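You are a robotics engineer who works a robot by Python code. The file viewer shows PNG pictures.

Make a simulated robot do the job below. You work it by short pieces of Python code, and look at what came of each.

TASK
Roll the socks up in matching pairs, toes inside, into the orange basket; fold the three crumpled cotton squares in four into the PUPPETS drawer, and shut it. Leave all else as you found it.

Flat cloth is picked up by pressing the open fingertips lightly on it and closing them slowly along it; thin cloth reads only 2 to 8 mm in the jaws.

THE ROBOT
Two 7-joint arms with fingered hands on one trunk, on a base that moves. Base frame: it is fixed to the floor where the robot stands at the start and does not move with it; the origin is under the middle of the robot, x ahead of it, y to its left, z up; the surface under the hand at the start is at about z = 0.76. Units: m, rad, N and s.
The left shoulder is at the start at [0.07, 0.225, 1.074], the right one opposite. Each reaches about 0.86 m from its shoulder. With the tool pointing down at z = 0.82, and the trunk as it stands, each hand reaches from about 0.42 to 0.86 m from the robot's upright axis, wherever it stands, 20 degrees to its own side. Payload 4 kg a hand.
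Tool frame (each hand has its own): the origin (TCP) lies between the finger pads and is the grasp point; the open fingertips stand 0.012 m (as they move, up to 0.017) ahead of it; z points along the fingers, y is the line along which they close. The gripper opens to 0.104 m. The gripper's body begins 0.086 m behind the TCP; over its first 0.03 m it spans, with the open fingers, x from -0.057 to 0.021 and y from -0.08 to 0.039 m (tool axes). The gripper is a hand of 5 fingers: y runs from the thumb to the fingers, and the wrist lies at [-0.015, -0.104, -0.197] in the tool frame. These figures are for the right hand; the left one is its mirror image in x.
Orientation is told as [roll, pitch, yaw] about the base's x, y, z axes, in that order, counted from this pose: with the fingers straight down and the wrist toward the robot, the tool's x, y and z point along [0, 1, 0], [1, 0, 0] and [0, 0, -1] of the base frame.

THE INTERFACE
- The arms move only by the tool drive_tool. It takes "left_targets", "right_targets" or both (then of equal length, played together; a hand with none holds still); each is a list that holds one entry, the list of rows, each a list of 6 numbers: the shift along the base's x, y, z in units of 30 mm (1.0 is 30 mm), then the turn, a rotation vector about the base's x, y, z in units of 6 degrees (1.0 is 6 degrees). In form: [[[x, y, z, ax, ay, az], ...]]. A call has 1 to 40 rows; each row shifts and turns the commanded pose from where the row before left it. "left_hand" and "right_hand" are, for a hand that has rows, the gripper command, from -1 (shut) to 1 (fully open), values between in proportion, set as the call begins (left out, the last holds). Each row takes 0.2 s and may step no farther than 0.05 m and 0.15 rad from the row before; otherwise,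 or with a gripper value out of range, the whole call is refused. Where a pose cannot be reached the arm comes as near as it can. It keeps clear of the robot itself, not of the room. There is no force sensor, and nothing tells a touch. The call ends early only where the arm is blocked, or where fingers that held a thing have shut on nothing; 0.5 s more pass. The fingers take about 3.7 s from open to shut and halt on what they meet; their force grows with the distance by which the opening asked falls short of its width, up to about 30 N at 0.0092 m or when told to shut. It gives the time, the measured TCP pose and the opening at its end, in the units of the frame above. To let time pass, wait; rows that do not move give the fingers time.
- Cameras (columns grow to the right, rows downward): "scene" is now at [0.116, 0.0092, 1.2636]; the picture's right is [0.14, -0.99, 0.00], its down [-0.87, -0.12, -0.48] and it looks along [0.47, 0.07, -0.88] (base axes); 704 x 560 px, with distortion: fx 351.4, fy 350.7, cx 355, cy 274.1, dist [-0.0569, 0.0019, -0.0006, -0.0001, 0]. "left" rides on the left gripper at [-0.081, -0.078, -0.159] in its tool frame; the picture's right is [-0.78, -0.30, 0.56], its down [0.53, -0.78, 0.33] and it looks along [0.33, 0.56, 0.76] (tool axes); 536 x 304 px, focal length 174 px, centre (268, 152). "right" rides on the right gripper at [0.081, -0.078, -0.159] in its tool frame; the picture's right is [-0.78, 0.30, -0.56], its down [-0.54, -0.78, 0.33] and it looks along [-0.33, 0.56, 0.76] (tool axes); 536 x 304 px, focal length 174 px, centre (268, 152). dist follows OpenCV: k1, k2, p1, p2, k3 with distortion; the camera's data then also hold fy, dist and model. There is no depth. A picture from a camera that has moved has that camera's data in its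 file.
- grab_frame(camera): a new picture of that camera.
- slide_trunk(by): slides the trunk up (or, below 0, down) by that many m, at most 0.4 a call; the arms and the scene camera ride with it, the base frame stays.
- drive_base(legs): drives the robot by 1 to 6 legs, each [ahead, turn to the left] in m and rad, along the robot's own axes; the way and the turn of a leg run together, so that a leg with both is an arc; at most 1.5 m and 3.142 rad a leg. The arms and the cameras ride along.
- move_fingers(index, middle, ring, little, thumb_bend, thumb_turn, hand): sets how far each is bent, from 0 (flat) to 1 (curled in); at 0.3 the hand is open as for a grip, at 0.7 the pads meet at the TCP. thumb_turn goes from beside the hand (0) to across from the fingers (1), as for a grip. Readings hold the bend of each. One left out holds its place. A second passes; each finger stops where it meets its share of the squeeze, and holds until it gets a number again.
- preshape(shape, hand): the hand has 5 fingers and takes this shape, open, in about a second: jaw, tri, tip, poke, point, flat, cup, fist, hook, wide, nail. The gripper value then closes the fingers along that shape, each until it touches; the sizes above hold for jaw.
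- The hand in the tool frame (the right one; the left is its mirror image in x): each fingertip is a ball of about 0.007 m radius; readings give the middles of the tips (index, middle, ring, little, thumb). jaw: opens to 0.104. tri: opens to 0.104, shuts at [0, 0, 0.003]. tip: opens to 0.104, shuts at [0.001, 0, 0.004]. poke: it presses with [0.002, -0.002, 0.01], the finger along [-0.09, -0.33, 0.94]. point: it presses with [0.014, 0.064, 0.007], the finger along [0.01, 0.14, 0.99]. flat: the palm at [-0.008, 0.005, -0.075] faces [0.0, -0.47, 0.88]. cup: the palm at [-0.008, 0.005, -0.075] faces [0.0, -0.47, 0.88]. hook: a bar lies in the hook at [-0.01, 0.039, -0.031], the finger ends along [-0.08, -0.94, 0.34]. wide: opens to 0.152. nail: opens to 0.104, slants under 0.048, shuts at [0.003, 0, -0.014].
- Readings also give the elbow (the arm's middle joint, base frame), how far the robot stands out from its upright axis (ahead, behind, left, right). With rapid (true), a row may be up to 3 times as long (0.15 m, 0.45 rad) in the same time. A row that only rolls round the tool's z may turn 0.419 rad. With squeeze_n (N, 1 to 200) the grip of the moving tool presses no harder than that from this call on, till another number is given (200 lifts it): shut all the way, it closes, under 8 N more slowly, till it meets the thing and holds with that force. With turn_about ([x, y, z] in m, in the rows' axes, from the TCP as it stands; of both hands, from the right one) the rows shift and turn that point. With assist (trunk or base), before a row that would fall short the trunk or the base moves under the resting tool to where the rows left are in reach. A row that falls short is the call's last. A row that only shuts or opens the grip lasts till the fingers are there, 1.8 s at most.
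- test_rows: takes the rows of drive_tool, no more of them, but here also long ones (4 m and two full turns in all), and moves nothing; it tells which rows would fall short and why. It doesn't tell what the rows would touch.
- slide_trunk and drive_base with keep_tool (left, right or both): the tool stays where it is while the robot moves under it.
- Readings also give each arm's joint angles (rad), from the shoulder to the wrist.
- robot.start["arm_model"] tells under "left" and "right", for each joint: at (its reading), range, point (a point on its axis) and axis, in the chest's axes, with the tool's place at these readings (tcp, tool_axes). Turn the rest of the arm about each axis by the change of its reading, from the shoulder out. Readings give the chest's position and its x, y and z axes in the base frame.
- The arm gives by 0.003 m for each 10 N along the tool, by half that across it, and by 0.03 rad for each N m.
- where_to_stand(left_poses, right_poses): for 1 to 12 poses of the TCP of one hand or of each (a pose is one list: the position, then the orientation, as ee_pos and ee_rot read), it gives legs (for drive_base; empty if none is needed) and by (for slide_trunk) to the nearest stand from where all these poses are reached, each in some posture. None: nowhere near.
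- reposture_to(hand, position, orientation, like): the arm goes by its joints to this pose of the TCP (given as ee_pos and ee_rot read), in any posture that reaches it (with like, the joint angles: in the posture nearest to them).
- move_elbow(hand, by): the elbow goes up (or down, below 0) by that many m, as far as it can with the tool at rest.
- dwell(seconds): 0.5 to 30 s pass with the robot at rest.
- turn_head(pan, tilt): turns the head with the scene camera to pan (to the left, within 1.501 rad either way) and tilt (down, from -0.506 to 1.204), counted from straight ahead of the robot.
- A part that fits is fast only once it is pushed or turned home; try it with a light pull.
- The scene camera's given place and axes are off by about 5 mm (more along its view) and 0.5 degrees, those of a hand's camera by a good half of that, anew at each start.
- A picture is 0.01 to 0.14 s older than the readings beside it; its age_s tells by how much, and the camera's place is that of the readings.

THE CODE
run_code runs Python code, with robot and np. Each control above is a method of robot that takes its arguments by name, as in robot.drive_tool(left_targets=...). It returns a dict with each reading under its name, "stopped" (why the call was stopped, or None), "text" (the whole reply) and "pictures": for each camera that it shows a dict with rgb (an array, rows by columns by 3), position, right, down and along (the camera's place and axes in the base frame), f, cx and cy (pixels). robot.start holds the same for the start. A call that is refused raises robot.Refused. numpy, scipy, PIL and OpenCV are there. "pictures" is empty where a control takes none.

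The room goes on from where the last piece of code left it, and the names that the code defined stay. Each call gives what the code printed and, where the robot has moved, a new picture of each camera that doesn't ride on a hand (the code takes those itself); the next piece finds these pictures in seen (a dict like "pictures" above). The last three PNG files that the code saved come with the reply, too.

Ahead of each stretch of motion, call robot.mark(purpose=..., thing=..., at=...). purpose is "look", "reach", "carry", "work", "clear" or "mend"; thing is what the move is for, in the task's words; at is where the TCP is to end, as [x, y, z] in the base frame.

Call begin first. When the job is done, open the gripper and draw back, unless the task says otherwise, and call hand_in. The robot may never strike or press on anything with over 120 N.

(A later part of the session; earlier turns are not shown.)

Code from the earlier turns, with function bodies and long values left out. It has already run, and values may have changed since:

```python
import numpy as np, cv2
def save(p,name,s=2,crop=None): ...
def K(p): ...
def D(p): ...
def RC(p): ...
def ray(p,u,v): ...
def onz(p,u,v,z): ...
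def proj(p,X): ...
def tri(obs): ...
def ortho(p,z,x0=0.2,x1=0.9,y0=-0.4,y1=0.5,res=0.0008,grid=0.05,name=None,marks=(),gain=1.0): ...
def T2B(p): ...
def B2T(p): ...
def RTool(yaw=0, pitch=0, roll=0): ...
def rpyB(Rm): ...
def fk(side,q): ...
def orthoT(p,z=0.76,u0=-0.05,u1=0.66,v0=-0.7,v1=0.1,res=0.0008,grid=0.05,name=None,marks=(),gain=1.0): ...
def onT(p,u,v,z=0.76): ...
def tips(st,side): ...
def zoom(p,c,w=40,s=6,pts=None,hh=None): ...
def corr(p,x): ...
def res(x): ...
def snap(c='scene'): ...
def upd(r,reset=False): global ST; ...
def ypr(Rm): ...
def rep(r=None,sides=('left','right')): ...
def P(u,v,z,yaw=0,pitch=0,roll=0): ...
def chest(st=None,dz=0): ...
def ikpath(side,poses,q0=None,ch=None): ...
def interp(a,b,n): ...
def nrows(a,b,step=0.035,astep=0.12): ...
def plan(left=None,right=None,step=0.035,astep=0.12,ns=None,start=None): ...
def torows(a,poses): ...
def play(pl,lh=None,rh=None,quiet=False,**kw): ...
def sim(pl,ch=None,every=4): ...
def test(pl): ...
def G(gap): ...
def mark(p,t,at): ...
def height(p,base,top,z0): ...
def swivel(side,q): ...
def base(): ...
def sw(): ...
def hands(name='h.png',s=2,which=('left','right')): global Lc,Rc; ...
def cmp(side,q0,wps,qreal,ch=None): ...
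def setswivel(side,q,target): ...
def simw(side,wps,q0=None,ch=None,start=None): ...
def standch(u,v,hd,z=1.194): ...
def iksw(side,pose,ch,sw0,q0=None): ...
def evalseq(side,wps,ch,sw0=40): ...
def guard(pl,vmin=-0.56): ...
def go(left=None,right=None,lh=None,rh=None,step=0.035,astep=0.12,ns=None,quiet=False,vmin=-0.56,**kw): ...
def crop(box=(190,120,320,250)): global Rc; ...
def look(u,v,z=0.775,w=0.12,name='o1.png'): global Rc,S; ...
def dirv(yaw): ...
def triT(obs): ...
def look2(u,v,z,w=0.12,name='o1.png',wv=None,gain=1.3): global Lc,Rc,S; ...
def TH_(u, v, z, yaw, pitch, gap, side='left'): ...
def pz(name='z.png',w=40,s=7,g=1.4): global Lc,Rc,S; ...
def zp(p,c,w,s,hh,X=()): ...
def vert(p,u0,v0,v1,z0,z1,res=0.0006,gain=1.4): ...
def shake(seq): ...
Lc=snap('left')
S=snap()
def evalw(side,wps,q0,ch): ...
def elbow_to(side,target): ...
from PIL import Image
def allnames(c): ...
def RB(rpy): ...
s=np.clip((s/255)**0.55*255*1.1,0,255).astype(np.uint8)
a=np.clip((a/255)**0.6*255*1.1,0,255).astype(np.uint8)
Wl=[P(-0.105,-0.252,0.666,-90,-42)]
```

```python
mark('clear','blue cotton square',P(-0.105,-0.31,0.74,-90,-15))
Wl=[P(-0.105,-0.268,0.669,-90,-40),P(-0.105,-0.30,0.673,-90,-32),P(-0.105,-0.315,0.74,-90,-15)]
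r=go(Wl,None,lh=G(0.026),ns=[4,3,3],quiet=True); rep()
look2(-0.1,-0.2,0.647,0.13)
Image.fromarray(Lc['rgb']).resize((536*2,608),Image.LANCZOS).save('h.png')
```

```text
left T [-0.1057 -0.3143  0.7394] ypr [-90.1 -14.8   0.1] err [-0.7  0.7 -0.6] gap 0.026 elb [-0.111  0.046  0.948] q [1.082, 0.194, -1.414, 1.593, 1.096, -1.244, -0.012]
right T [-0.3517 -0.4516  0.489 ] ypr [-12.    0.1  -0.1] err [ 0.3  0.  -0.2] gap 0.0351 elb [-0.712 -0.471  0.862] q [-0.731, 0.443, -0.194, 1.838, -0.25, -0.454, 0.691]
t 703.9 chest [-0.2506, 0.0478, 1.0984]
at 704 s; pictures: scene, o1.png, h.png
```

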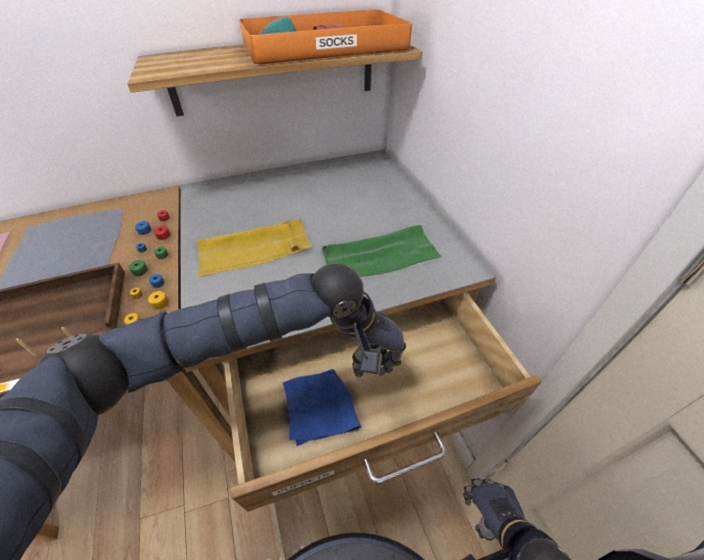

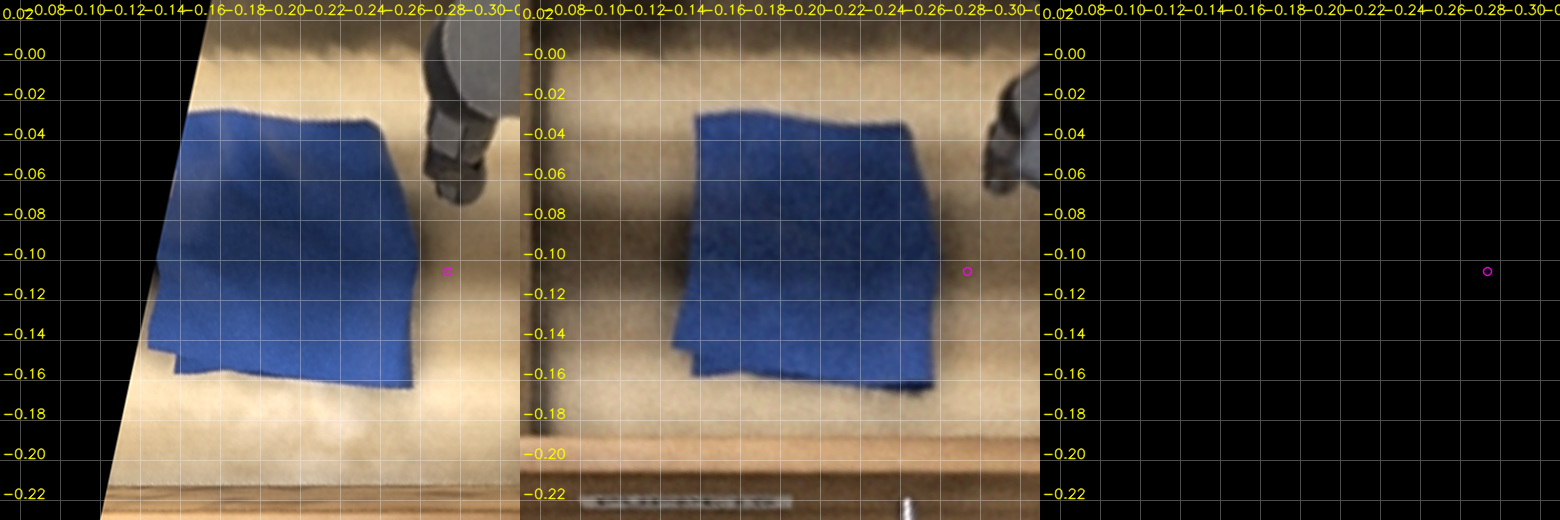

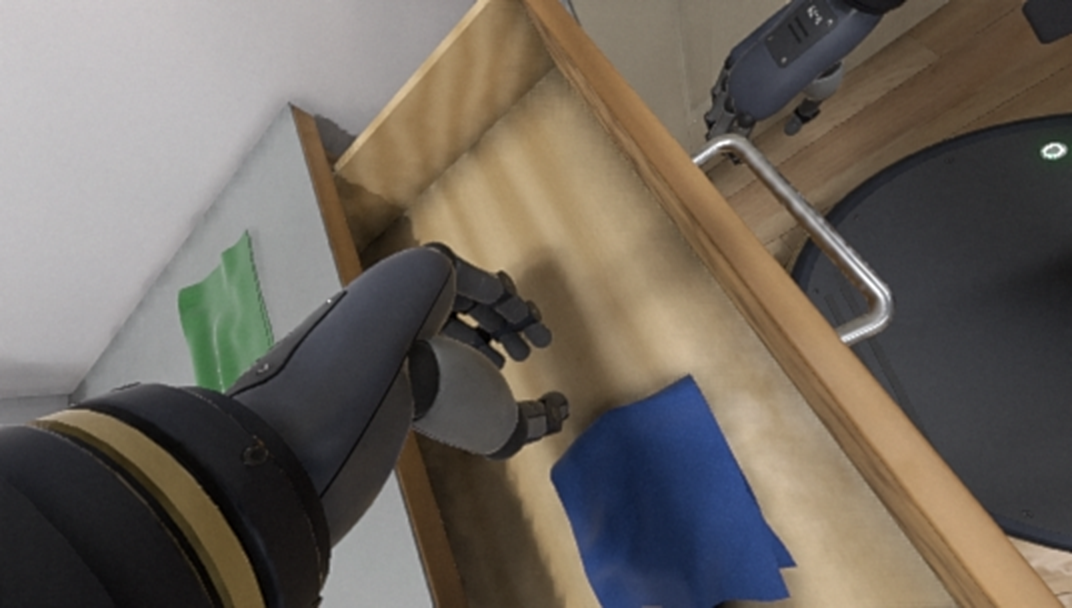

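```python
look2(0.2,-0.3,0.762,0.3); S_g=S
mark('reach','green cotton square',P(0.15,-0.44,0.77,-90,0))
Wl=[P(-0.095,-0.31,0.80,-88,-8),P(-0.03,-0.29,0.845,-84,-2),P(0.14,-0.233,0.85,-73.4,0)]
simw('left',Wl)
r=go(Wl,None,lh=G(0.055),quiet=True); rep()
r=robot.drive_base(legs=[[0.065,-0.29]]); upd(r,True); print(r['stopped'],base()); rep()
look2(0.15,-0.44,0.762,0.15)
Image.fromarray(Lc['rgb']).resize((536*2,608),Image.LANCZOS).save('h.png')
```

```text
[-0.095 -0.31   0.8  ] [-88.  -8.   0.] q [ 1.12  0.28 -1.31  1.72  1.15 -1.24  0.03] sw 67.1 elb [-0.1   0.07  0.96] minv 0.052 wr [-0.08 -0.23  1.01] 
  [-0.03  -0.29   0.845] [-84.  -2.  -0.] q [ 1.16  0.37 -1.2   1.66  1.25 -1.2  -0.08] sw 66.1 elb [-0.1   0.1   0.98] minv 0.079 wr [-0.03 -0.19  1.05] 
  [ 0.14  -0.233  0.85 ] [-73.  -0.   0.] q [ 1.24  0.34 -1.1   1.1   1.4  -1.15 -0.46] sw 63.6 elb [-0.09  0.09  1.01] minv 0.093 wr [ 0.12 -0.13  1.05] 
left T [ 0.1391 -0.2328  0.8499] ypr [-73.7  -0.3   0. ] err [-0.9  0.2 -0.1] gap 0.0546 elb [-0.09   0.091  1.004] q [1.236, 0.339, -1.082, 1.1, 1.389, -1.159, -0.463]
right T [-0.3518 -0.4516  0.489 ] ypr [-12.1   0.1  -0.1] err [ 0.2  0.  -0.2] gap 0.0351 elb [-0.711 -0.47   0.863] q [-0.731, 0.443, -0.194, 1.834, -0.251, -0.452, 0.691]
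t 706.7 chest [-0.2507, 0.0477, 1.0994]
None (array([-0.4597, -0.1647]), -29.12)
left T [ 0.1454 -0.4418  0.8489] ypr [-90.3  -0.2   0.2] err [0. 0. 0.] gap 0.0546 elb [ 0.02  -0.064  1.003] q [1.232, 0.344, -1.082, 1.11, 1.384, -1.154, -0.457]
right T [-0.388  -0.5103  0.4889] ypr [-28.8  -0.   -0.1] err [0. 0. 0.] gap 0.0351 elb [-0.738 -0.424  0.863] q [-0.731, 0.443, -0.194, 1.834, -0.251, -0.45, 0.691]
t 708.3 chest [-0.1853, 0.044, 1.0994]
at 708 s; pictures: scene, o1.png, h.png
```

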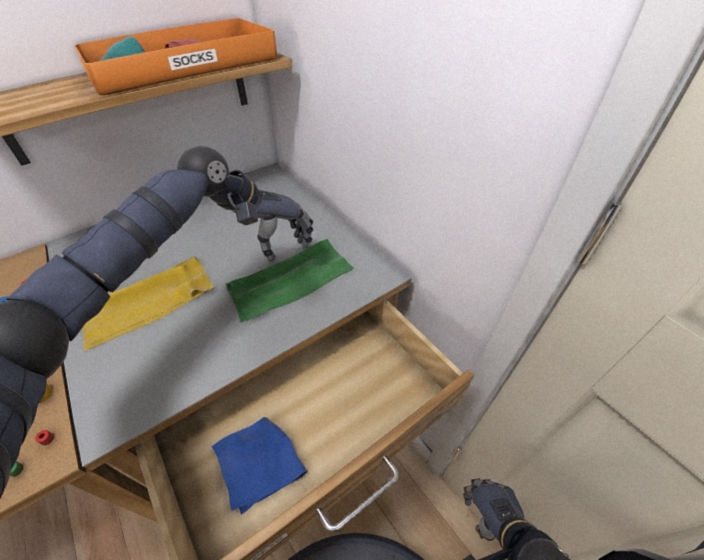

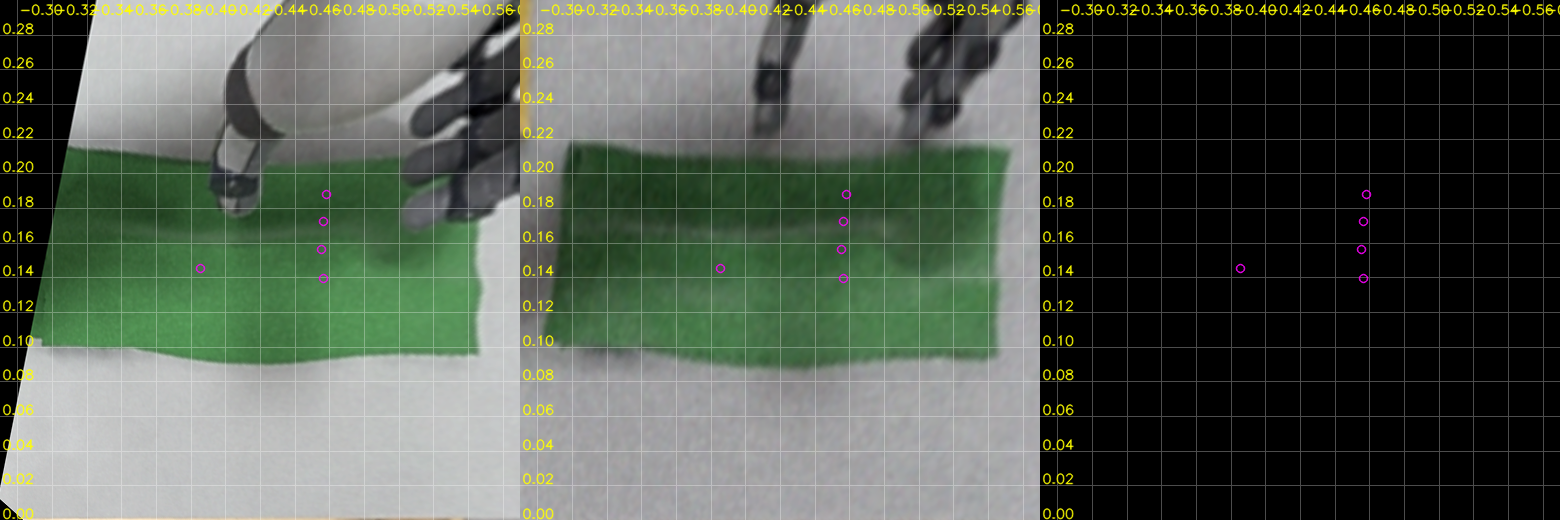

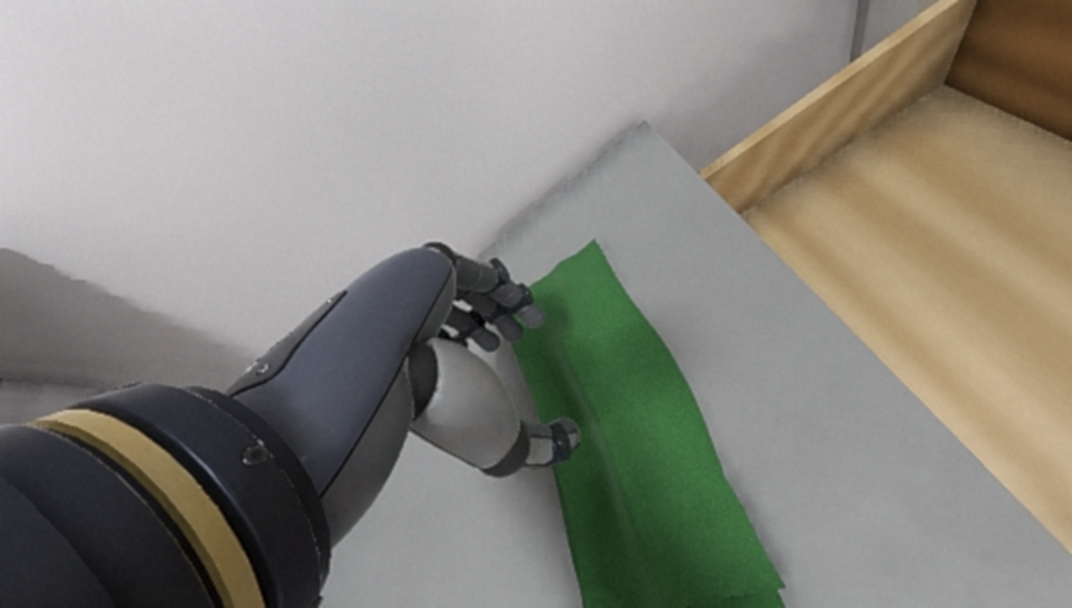

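```python
pg=(0.147,-0.439)
Wl=[P(*pg,0.785,-93,0),P(*pg,0.7705,-93,0)]
simw('left',Wl)
r=go(Wl,None,ns=[3,2],quiet=True); rep()
mark('work','green cotton square',P(*pg,0.83,-93,0))
r=go([P(*pg,0.770,-93,0)],None,lh=-1,ns=[10],quiet=True,squeeze_n=20); rep()
r=go([P(*pg,0.83,-93,0)],None,step=0.015,quiet=True); rep()
look2(0.15,-0.44,0.762,0.15)
s=S['rgb'][190:330,210:380].astype(float)
s=np.clip((s/255)**0.7*255*1.1,0,255).astype(np.uint8)
Image.fromarray(s).resize((1020,840),Image.LANCZOS).save('s.png')
Image.fromarray(Lc['rgb']).resize((536*2,608),Image.LANCZOS).save('h.png')
```

```text
[ 0.147 -0.439  0.785] [-93.  -0.   0.] q [ 1.14  0.32 -1.09  1.01  1.4  -1.08 -0.61] sw 62.2 elb [ 0.01 -0.07  0.98] minv -0.068 wr [ 0.17 -0.34  0.98] 
  [ 0.147 -0.439  0.77 ] [-93.  -0.   0.] q [ 1.13  0.31 -1.09  0.99  1.4  -1.05 -0.64] sw 62.1 elb [ 0.01 -0.07  0.97] minv -0.070 wr [ 0.17 -0.34  0.97] 
left T [ 0.1467 -0.4389  0.7723] ypr [-93.1   0.3  -0.1] err [-0.3  0.1  1.8] gap 0.0549 elb [ 0.005 -0.07   0.968] q [1.119, 0.304, -1.072, 0.991, 1.396, -1.063, -0.642]
right T [-0.3884 -0.5099  0.4892] ypr [-28.8   0.1  -0.1] err [-0.3  0.3  0.3] gap 0.0351 elb [-0.738 -0.424  0.863] q [-0.731, 0.443, -0.194, 1.834, -0.251, -0.45, 0.691]
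t 709.7 chest [-0.186, 0.0444, 1.0994]
left T [ 0.1468 -0.4388  0.7742] ypr [-93.1   0.4   0. ] err [-0.2  0.2  4.2] gap 0.0 elb [ 0.005 -0.07   0.969] q [1.121, 0.305, -1.072, 0.993, 1.395, -1.065, -0.641]
right T [-0.3884 -0.5098  0.4893] ypr [-28.8   0.1  -0.1] err [-0.4  0.4  0.4] gap 0.0351 elb [-0.738 -0.424  0.863] q [-0.731, 0.443, -0.194, 1.834, -0.251, -0.45, 0.691]
t 714.5 chest [-0.1864, 0.0446, 1.0994]
left T [ 0.1471 -0.4386  0.8311] ypr [-93.    0.2  -0.1] err [0.1 0.4 1.1] gap 0.0 elb [ 0.017 -0.065  0.995] q [1.208, 0.337, -1.075, 1.066, 1.419, -1.143, -0.557]
right T [-0.3881 -0.5099  0.4893] ypr [-28.8   0.1  -0.1] err [-0.1  0.3  0.4] gap 0.0351 elb [-0.738 -0.425  0.863] q [-0.733, 0.443, -0.194, 1.84, -0.25, -0.452, 0.691]
t 715.7 chest [-0.1858, 0.0444, 1.0985]
at 716 s; pictures: scene, o1.png, s.png, h.png
```

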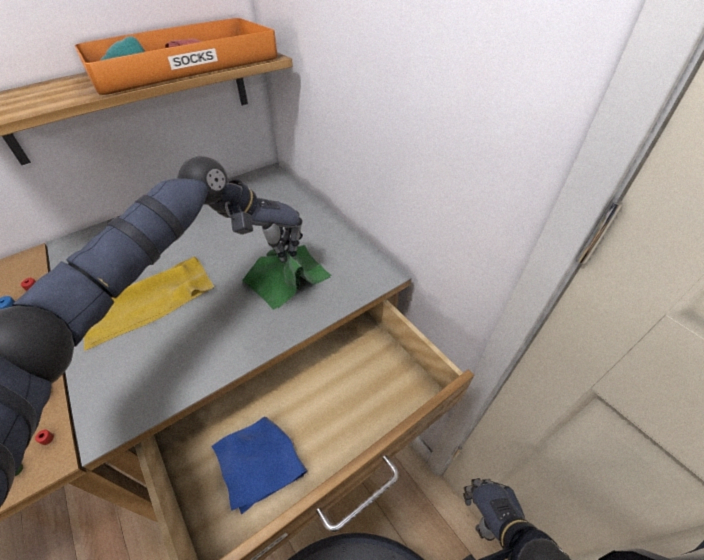

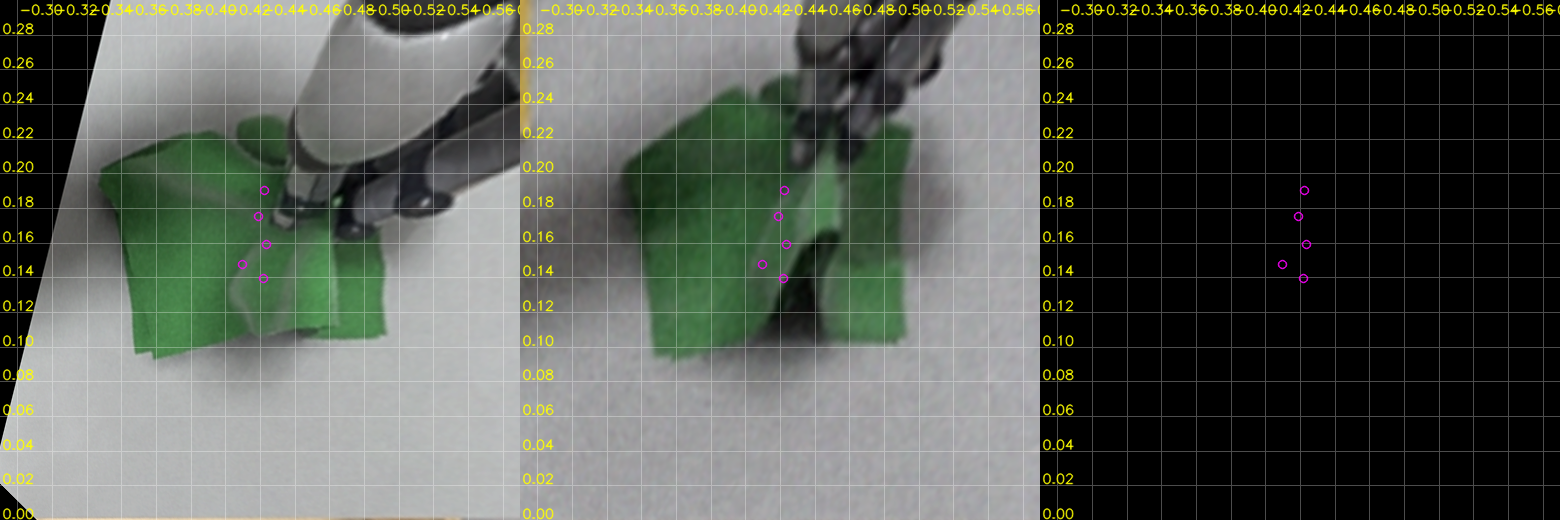

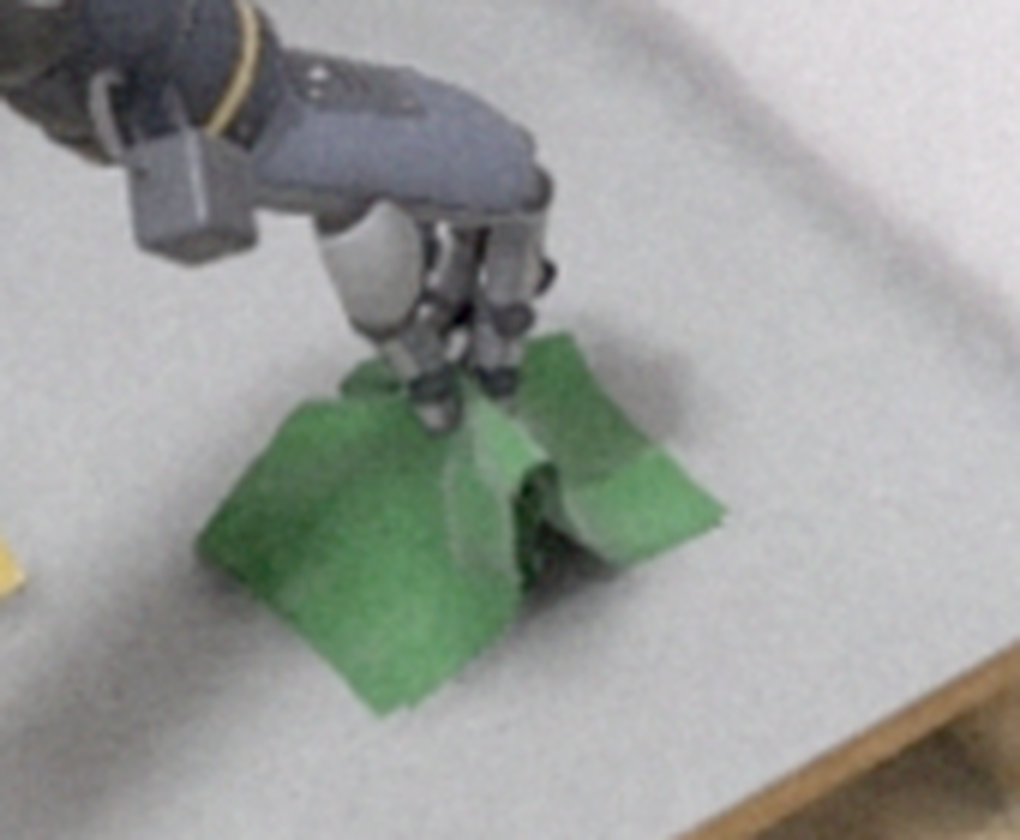

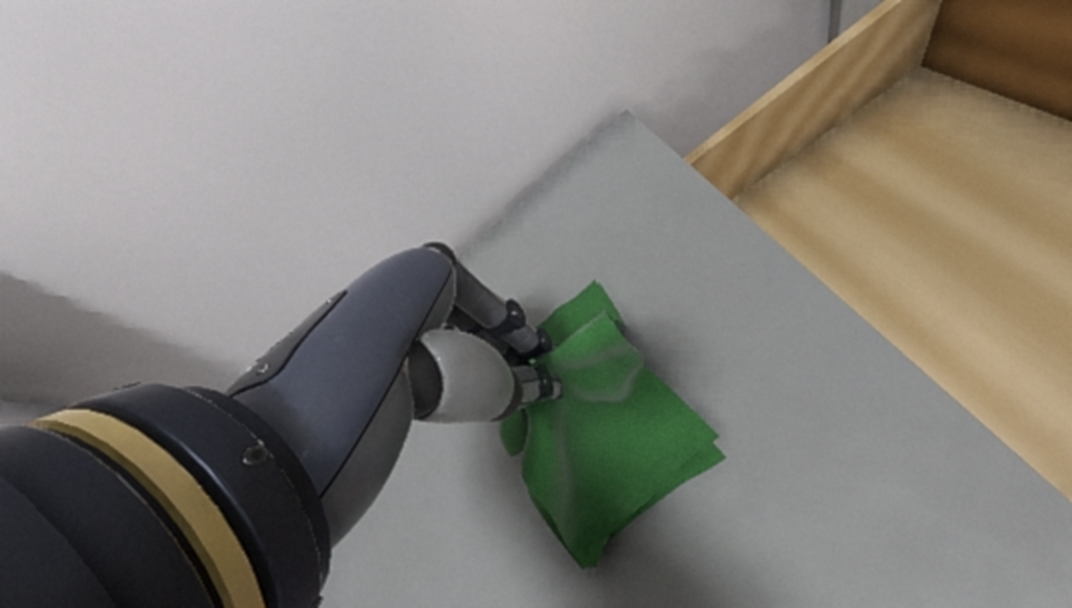

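```python
mark('carry','green cotton square',P(-0.10,-0.275,0.84,-90,0))
Wl=[P(0.14,-0.435,0.895,-92,0),P(0.08,-0.40,0.915,-91,0),P(-0.06,-0.31,0.905,-90,0),P(-0.10,-0.275,0.84,-90,0)]
simw('left',Wl)
r=go(Wl,None,step=0.025,quiet=True); rep()
look2(-0.1,-0.3,0.647,0.15)
Image.fromarray(Lc['rgb']).resize((536*2,608),Image.LANCZOS).save('h.png')
```

```text
[ 0.14  -0.435  0.895] [-92.  -0.   0.] q [ 1.29  0.37 -1.06  1.16  1.43 -1.23 -0.44] sw 62.5 elb [ 0.03 -0.06  1.02] minv -0.063 wr [ 0.16 -0.33  1.09] 
  [ 0.08  -0.4    0.915] [-91.  -0.   0.] q [ 1.26  0.52 -1.06  1.54  1.39 -1.27 -0.18] sw 64.8 elb [ 0.03 -0.01  1.02] minv -0.047 wr [ 0.1  -0.3   1.11] 
  [-0.06  -0.31   0.905] [-90.  -0.   0.] q [ 1.13  0.78 -1.05  2.22  1.26 -1.28  0.27] sw 69.2 elb [0.01 0.08 1.  ] minv 0.002 wr [-0.05 -0.21  1.1 ] 
  [-0.1   -0.275  0.84 ] [-90.  -0.   0.] q [ 0.94  0.89 -1.13  2.39  1.05 -1.18  0.33] sw 71.9 elb [-0.01  0.12  0.98] minv 0.090 wr [-0.09 -0.17  1.04] 
left T [-0.1003 -0.2747  0.8418] ypr [-90.3  -0.   -0.2] err [-0.3  0.3  1.8] gap 0.0 elb [-0.011  0.124  0.974] q [0.935, 0.887, -1.121, 2.386, 1.061, -1.185, 0.319]
right T [-0.3881 -0.51    0.4891] ypr [-28.8   0.1  -0.1] err [-0.   0.2  0.2] gap 0.0351 elb [-0.738 -0.424  0.863] q [-0.731, 0.443, -0.194, 1.836, -0.251, -0.452, 0.691]
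t 720.2 chest [-0.1856, 0.0445, 1.0991]
at 721 s; pictures: scene, o1.png, h.png
```

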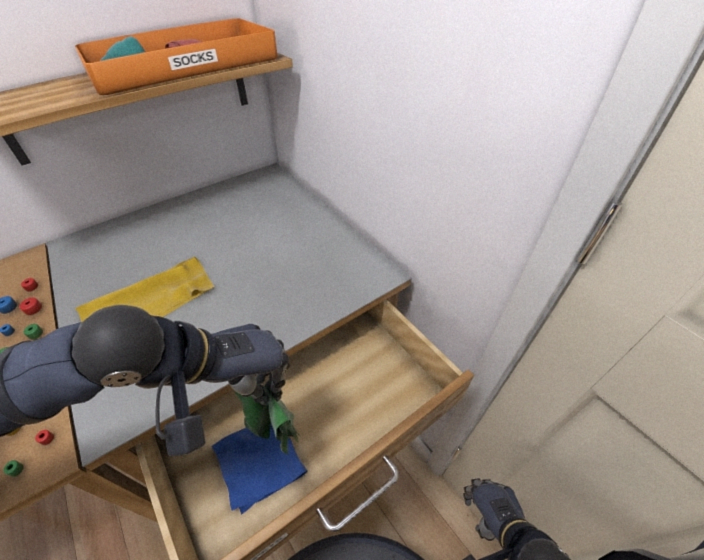

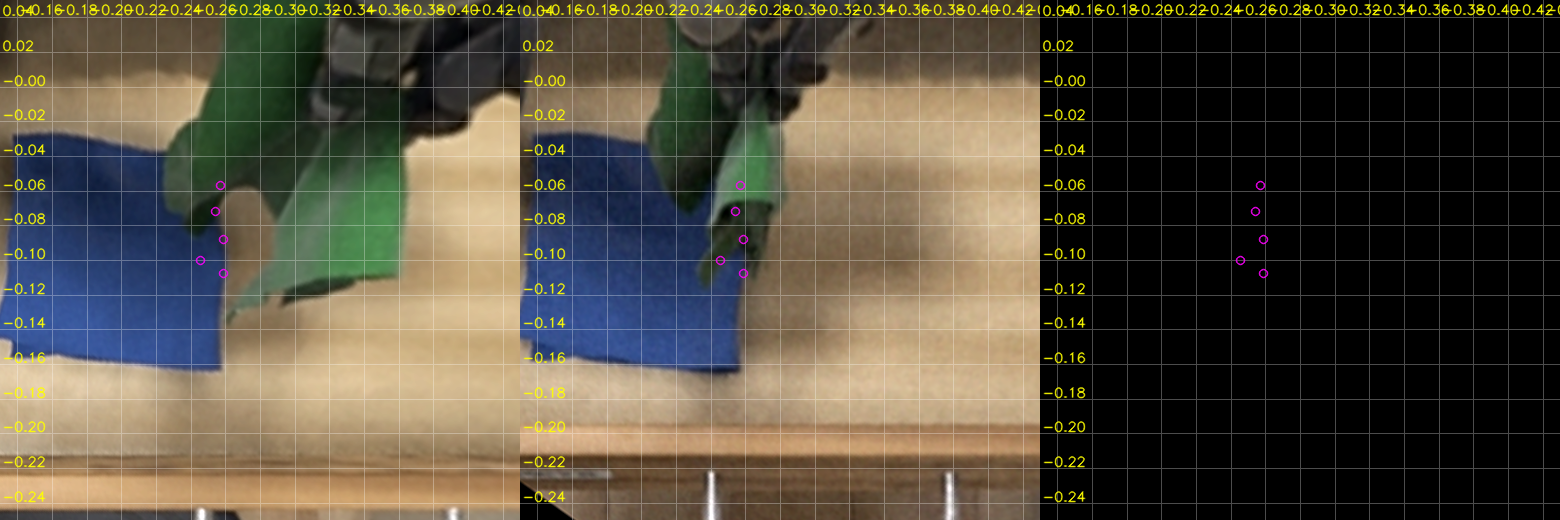

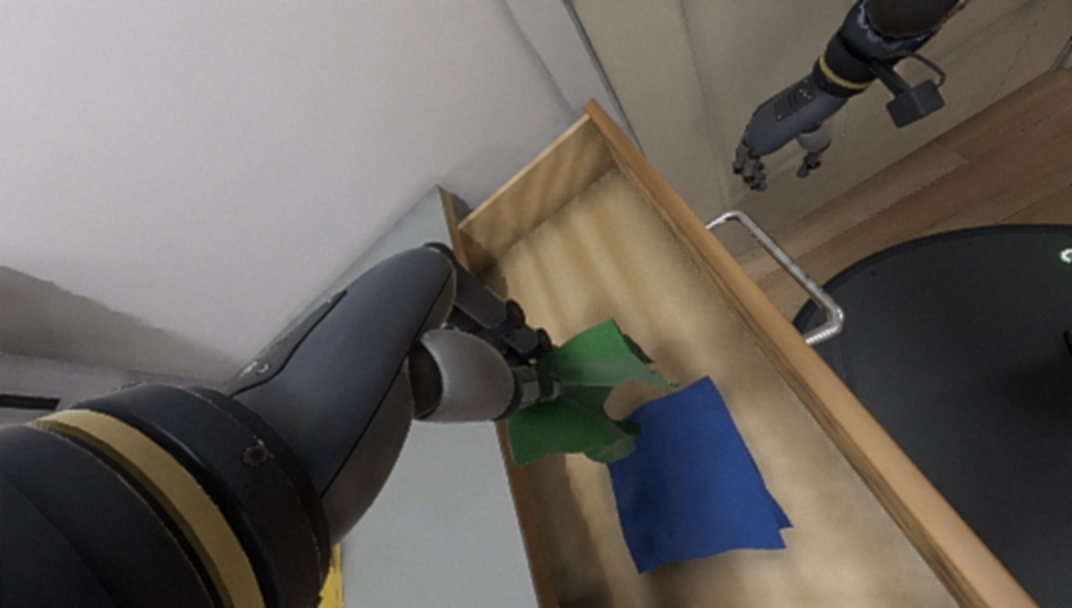

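```python
s=S['rgb'][360:470,220:320].astype(float)
s=np.clip((s/255)**0.55*255*1.15,0,255).astype(np.uint8)
a=Lc['rgb'][140:250,235:355].astype(float)
a=np.clip((a/255)**0.55*255*1.15,0,255).astype(np.uint8)
Image.fromarray(np.concatenate([s,a],1)).resize((220*7,110*7),Image.LANCZOS).save('s.png')
```

```text
at 721 s; pictures: s.png
```

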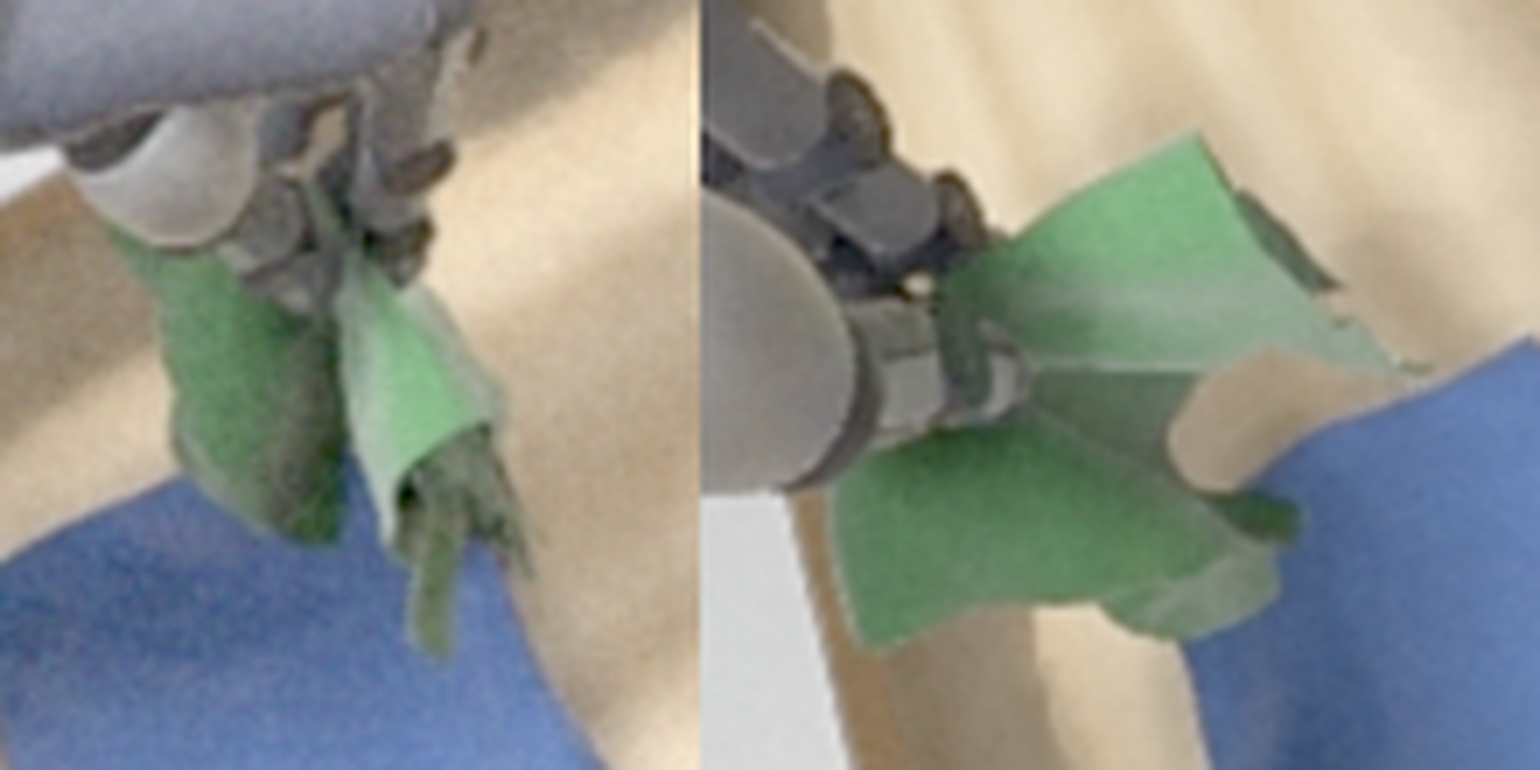

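```python
mark('carry','green cotton square',P(-0.10,-0.378,0.668,-90,-38))
Wl=[P(-0.10,-0.275,0.782,-90,0),P(-0.10,-0.302,0.745,-90,-3),P(-0.10,-0.345,0.70,-90,-16),P(-0.10,-0.378,0.668,-90,-38)]
simw('left',Wl)
r=go(Wl,None,step=0.018,astep=0.08,quiet=True); rep()
look2(-0.1,-0.33,0.647,0.13)
Image.fromarray(Lc['rgb']).resize((536*2,608),Image.LANCZOS).save('h.png')
```

```text
[-0.1   -0.275  0.782] [-90.  -0.   0.] q [ 0.81  0.89 -1.2   2.32  0.9  -1.07  0.28] sw 72.1 elb [-0.03  0.13  0.95] minv 0.127 wr [-0.09 -0.17  0.98] 
  [-0.1   -0.302  0.745] [-90.  -3.   0.] q [ 0.79  0.76 -1.26  2.19  0.83 -1.1   0.28] sw 68.9 elb [-0.03  0.1   0.93] minv 0.096 wr [-0.09 -0.21  0.95] 
  [-0.1   -0.345  0.7  ] [-90. -16.   0.] q [ 0.87  0.48 -1.35  1.9   0.85 -1.29  0.27] sw 65.1 elb [-0.02  0.    0.91] minv 0.005 wr [-0.09 -0.3   0.92] 
  [-0.1   -0.378  0.668] [-90. -38.   0.] q [ 0.97  0.13 -1.44  1.43  0.98 -1.54  0.2 ] sw 65.3 elb [-0.04 -0.11  0.91] minv -0.111 wr [-0.09 -0.42  0.89] 
left T [-0.1    -0.3773  0.6705] ypr [-89.8 -38.   -0.1] err [0.  0.7 2.5] gap 0.0 elb [-0.038 -0.11   0.915] q [0.97, 0.14, -1.438, 1.435, 0.981, -1.543, 0.206]
right T [-0.3882 -0.5101  0.489 ] ypr [-28.8   0.1  -0.1] err [-0.2  0.2  0.1] gap 0.0351 elb [-0.738 -0.424  0.863] q [-0.731, 0.443, -0.194, 1.836, -0.251, -0.45, 0.691]
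t 724.8 chest [-0.1856, 0.0442, 1.0993]
at 725 s; pictures: scene, o1.png, h.png
```

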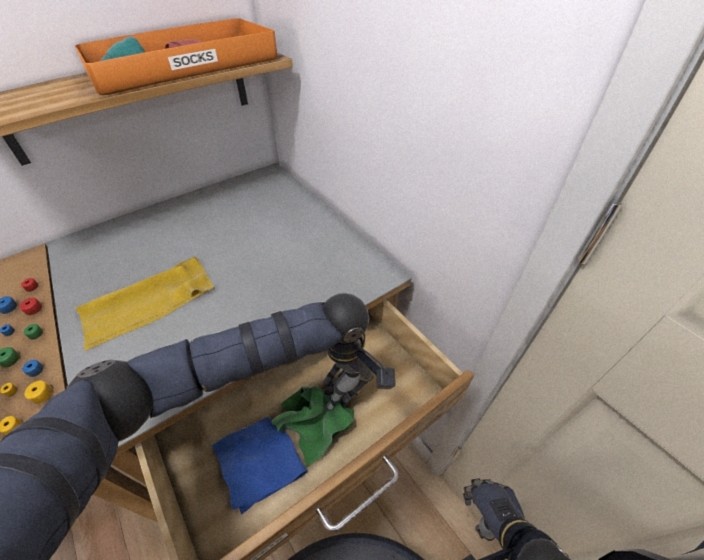

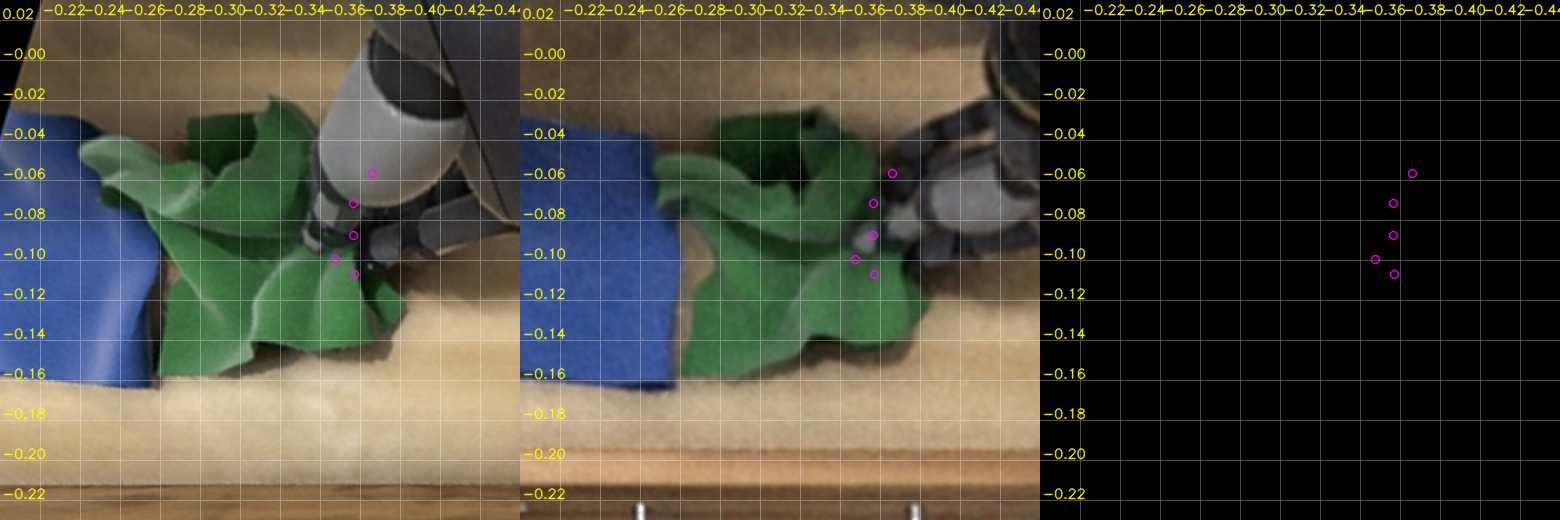

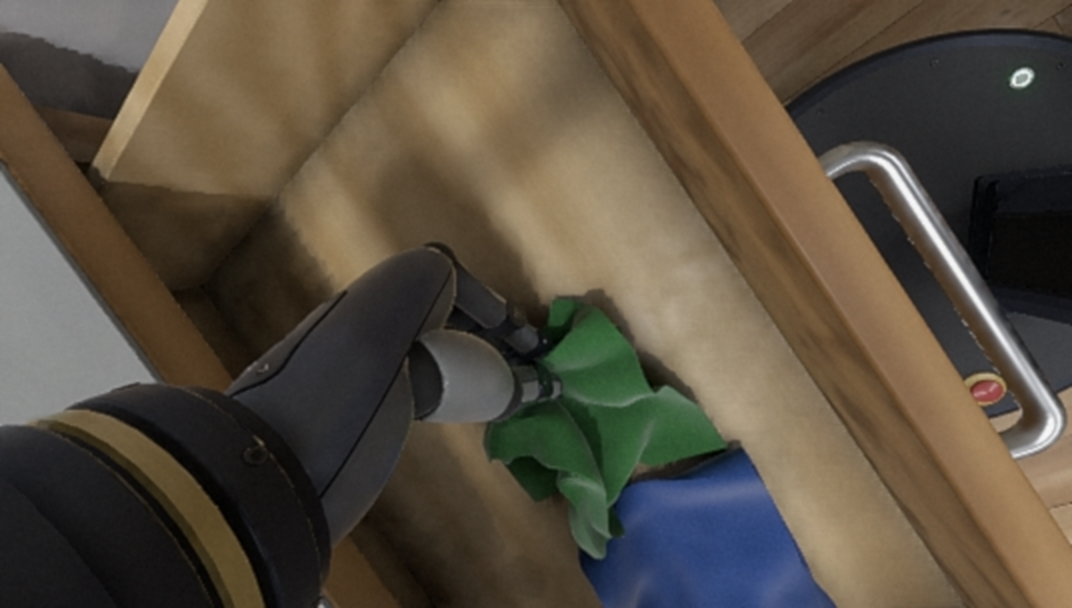

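```python
s=S['rgb'][375:475,260:370].astype(float)
s=np.clip((s/255)**0.55*255*1.15,0,255).astype(np.uint8)
a=Lc['rgb'][135:290,230:380].astype(float)
a=np.clip((a/255)**0.55*255*1.25,0,255).astype(np.uint8)
A=Image.fromarray(s).resize((880,800),Image.LANCZOS); B=Image.fromarray(a).resize((774,800),Image.LANCZOS)
im=Image.new('RGB',(1654,800)); im.paste(A,(0,0)); im.paste(B,(880,0)); im.save('s.png')
```

```text
at 725 s; pictures: s.png
```

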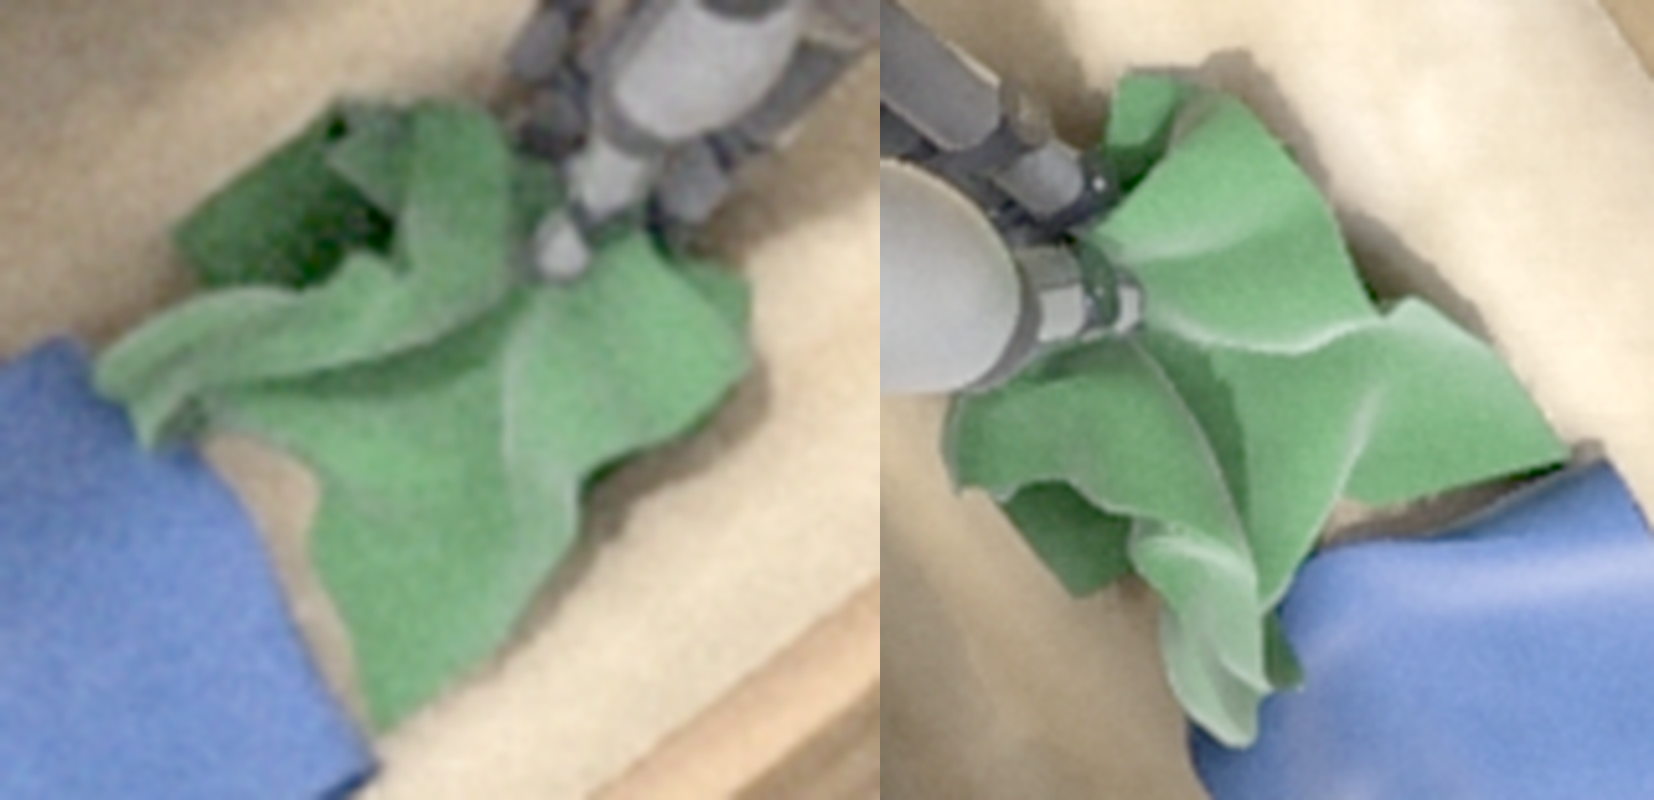

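```python
mark('mend','green cotton square',P(-0.10,-0.44,0.685,-90,-28))
Wl=[P(-0.10,-0.40,0.688,-90,-32),P(-0.10,-0.44,0.686,-90,-28)]
simw('left',Wl)
r=go(Wl,None,step=0.015,astep=0.08,quiet=True); rep()
def dview(v):
    look2(-0.1,v,0.647,0.13)
    a=Lc['rgb'][100:304,200:420].astype(float)
    a=np.clip((a/255)**0.55*255*1.2,0,255).astype(np.uint8)
    s=S['rgb'][330:500,230:440].astype(float)
    s=np.clip((s/255)**0.55*255*1.15,0,255).astype(np.uint8)
    A=Image.fromarray(s).resize((988,800),Image.LANCZOS); B=Image.fromarray(a).resize((863,800),Image.LANCZOS)
    im=Image.new('RGB',(1851,800)); im.paste(A,(0,0)); im.paste(B,(988,0)); im.save('s.png')
dview(-0.37)
```

```text
[-0.1   -0.4    0.688] [-90. -32.   0.] q [ 0.98  0.15 -1.4   1.48  0.97 -1.49  0.21] sw 64.2 elb [-0.04 -0.11  0.92] minv -0.110 wr [-0.09 -0.42  0.91] 
  [-0.1   -0.44   0.686] [-90. -28.   0.] q [ 0.99  0.07 -1.39  1.37  0.95 -1.42  0.18] sw 62.8 elb [-0.05 -0.13  0.92] minv -0.132 wr [-0.09 -0.44  0.91] 
left T [-0.0998 -0.4396  0.6882] ypr [-89.9 -27.9  -0.2] err [0.2 0.4 2.2] gap 0.0 elb [-0.046 -0.131  0.92 ] q [0.986, 0.072, -1.381, 1.374, 0.946, -1.422, 0.182]
right T [-0.3882 -0.51    0.4891] ypr [-28.8   0.1  -0.1] err [-0.1  0.3  0.2] gap 0.0351 elb [-0.738 -0.424  0.863] q [-0.731, 0.443, -0.194, 1.836, -0.251, -0.45, 0.691]
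t 726.4 chest [-0.1857, 0.0444, 1.0993]
at 726 s; pictures: scene, o1.png, s.png
```

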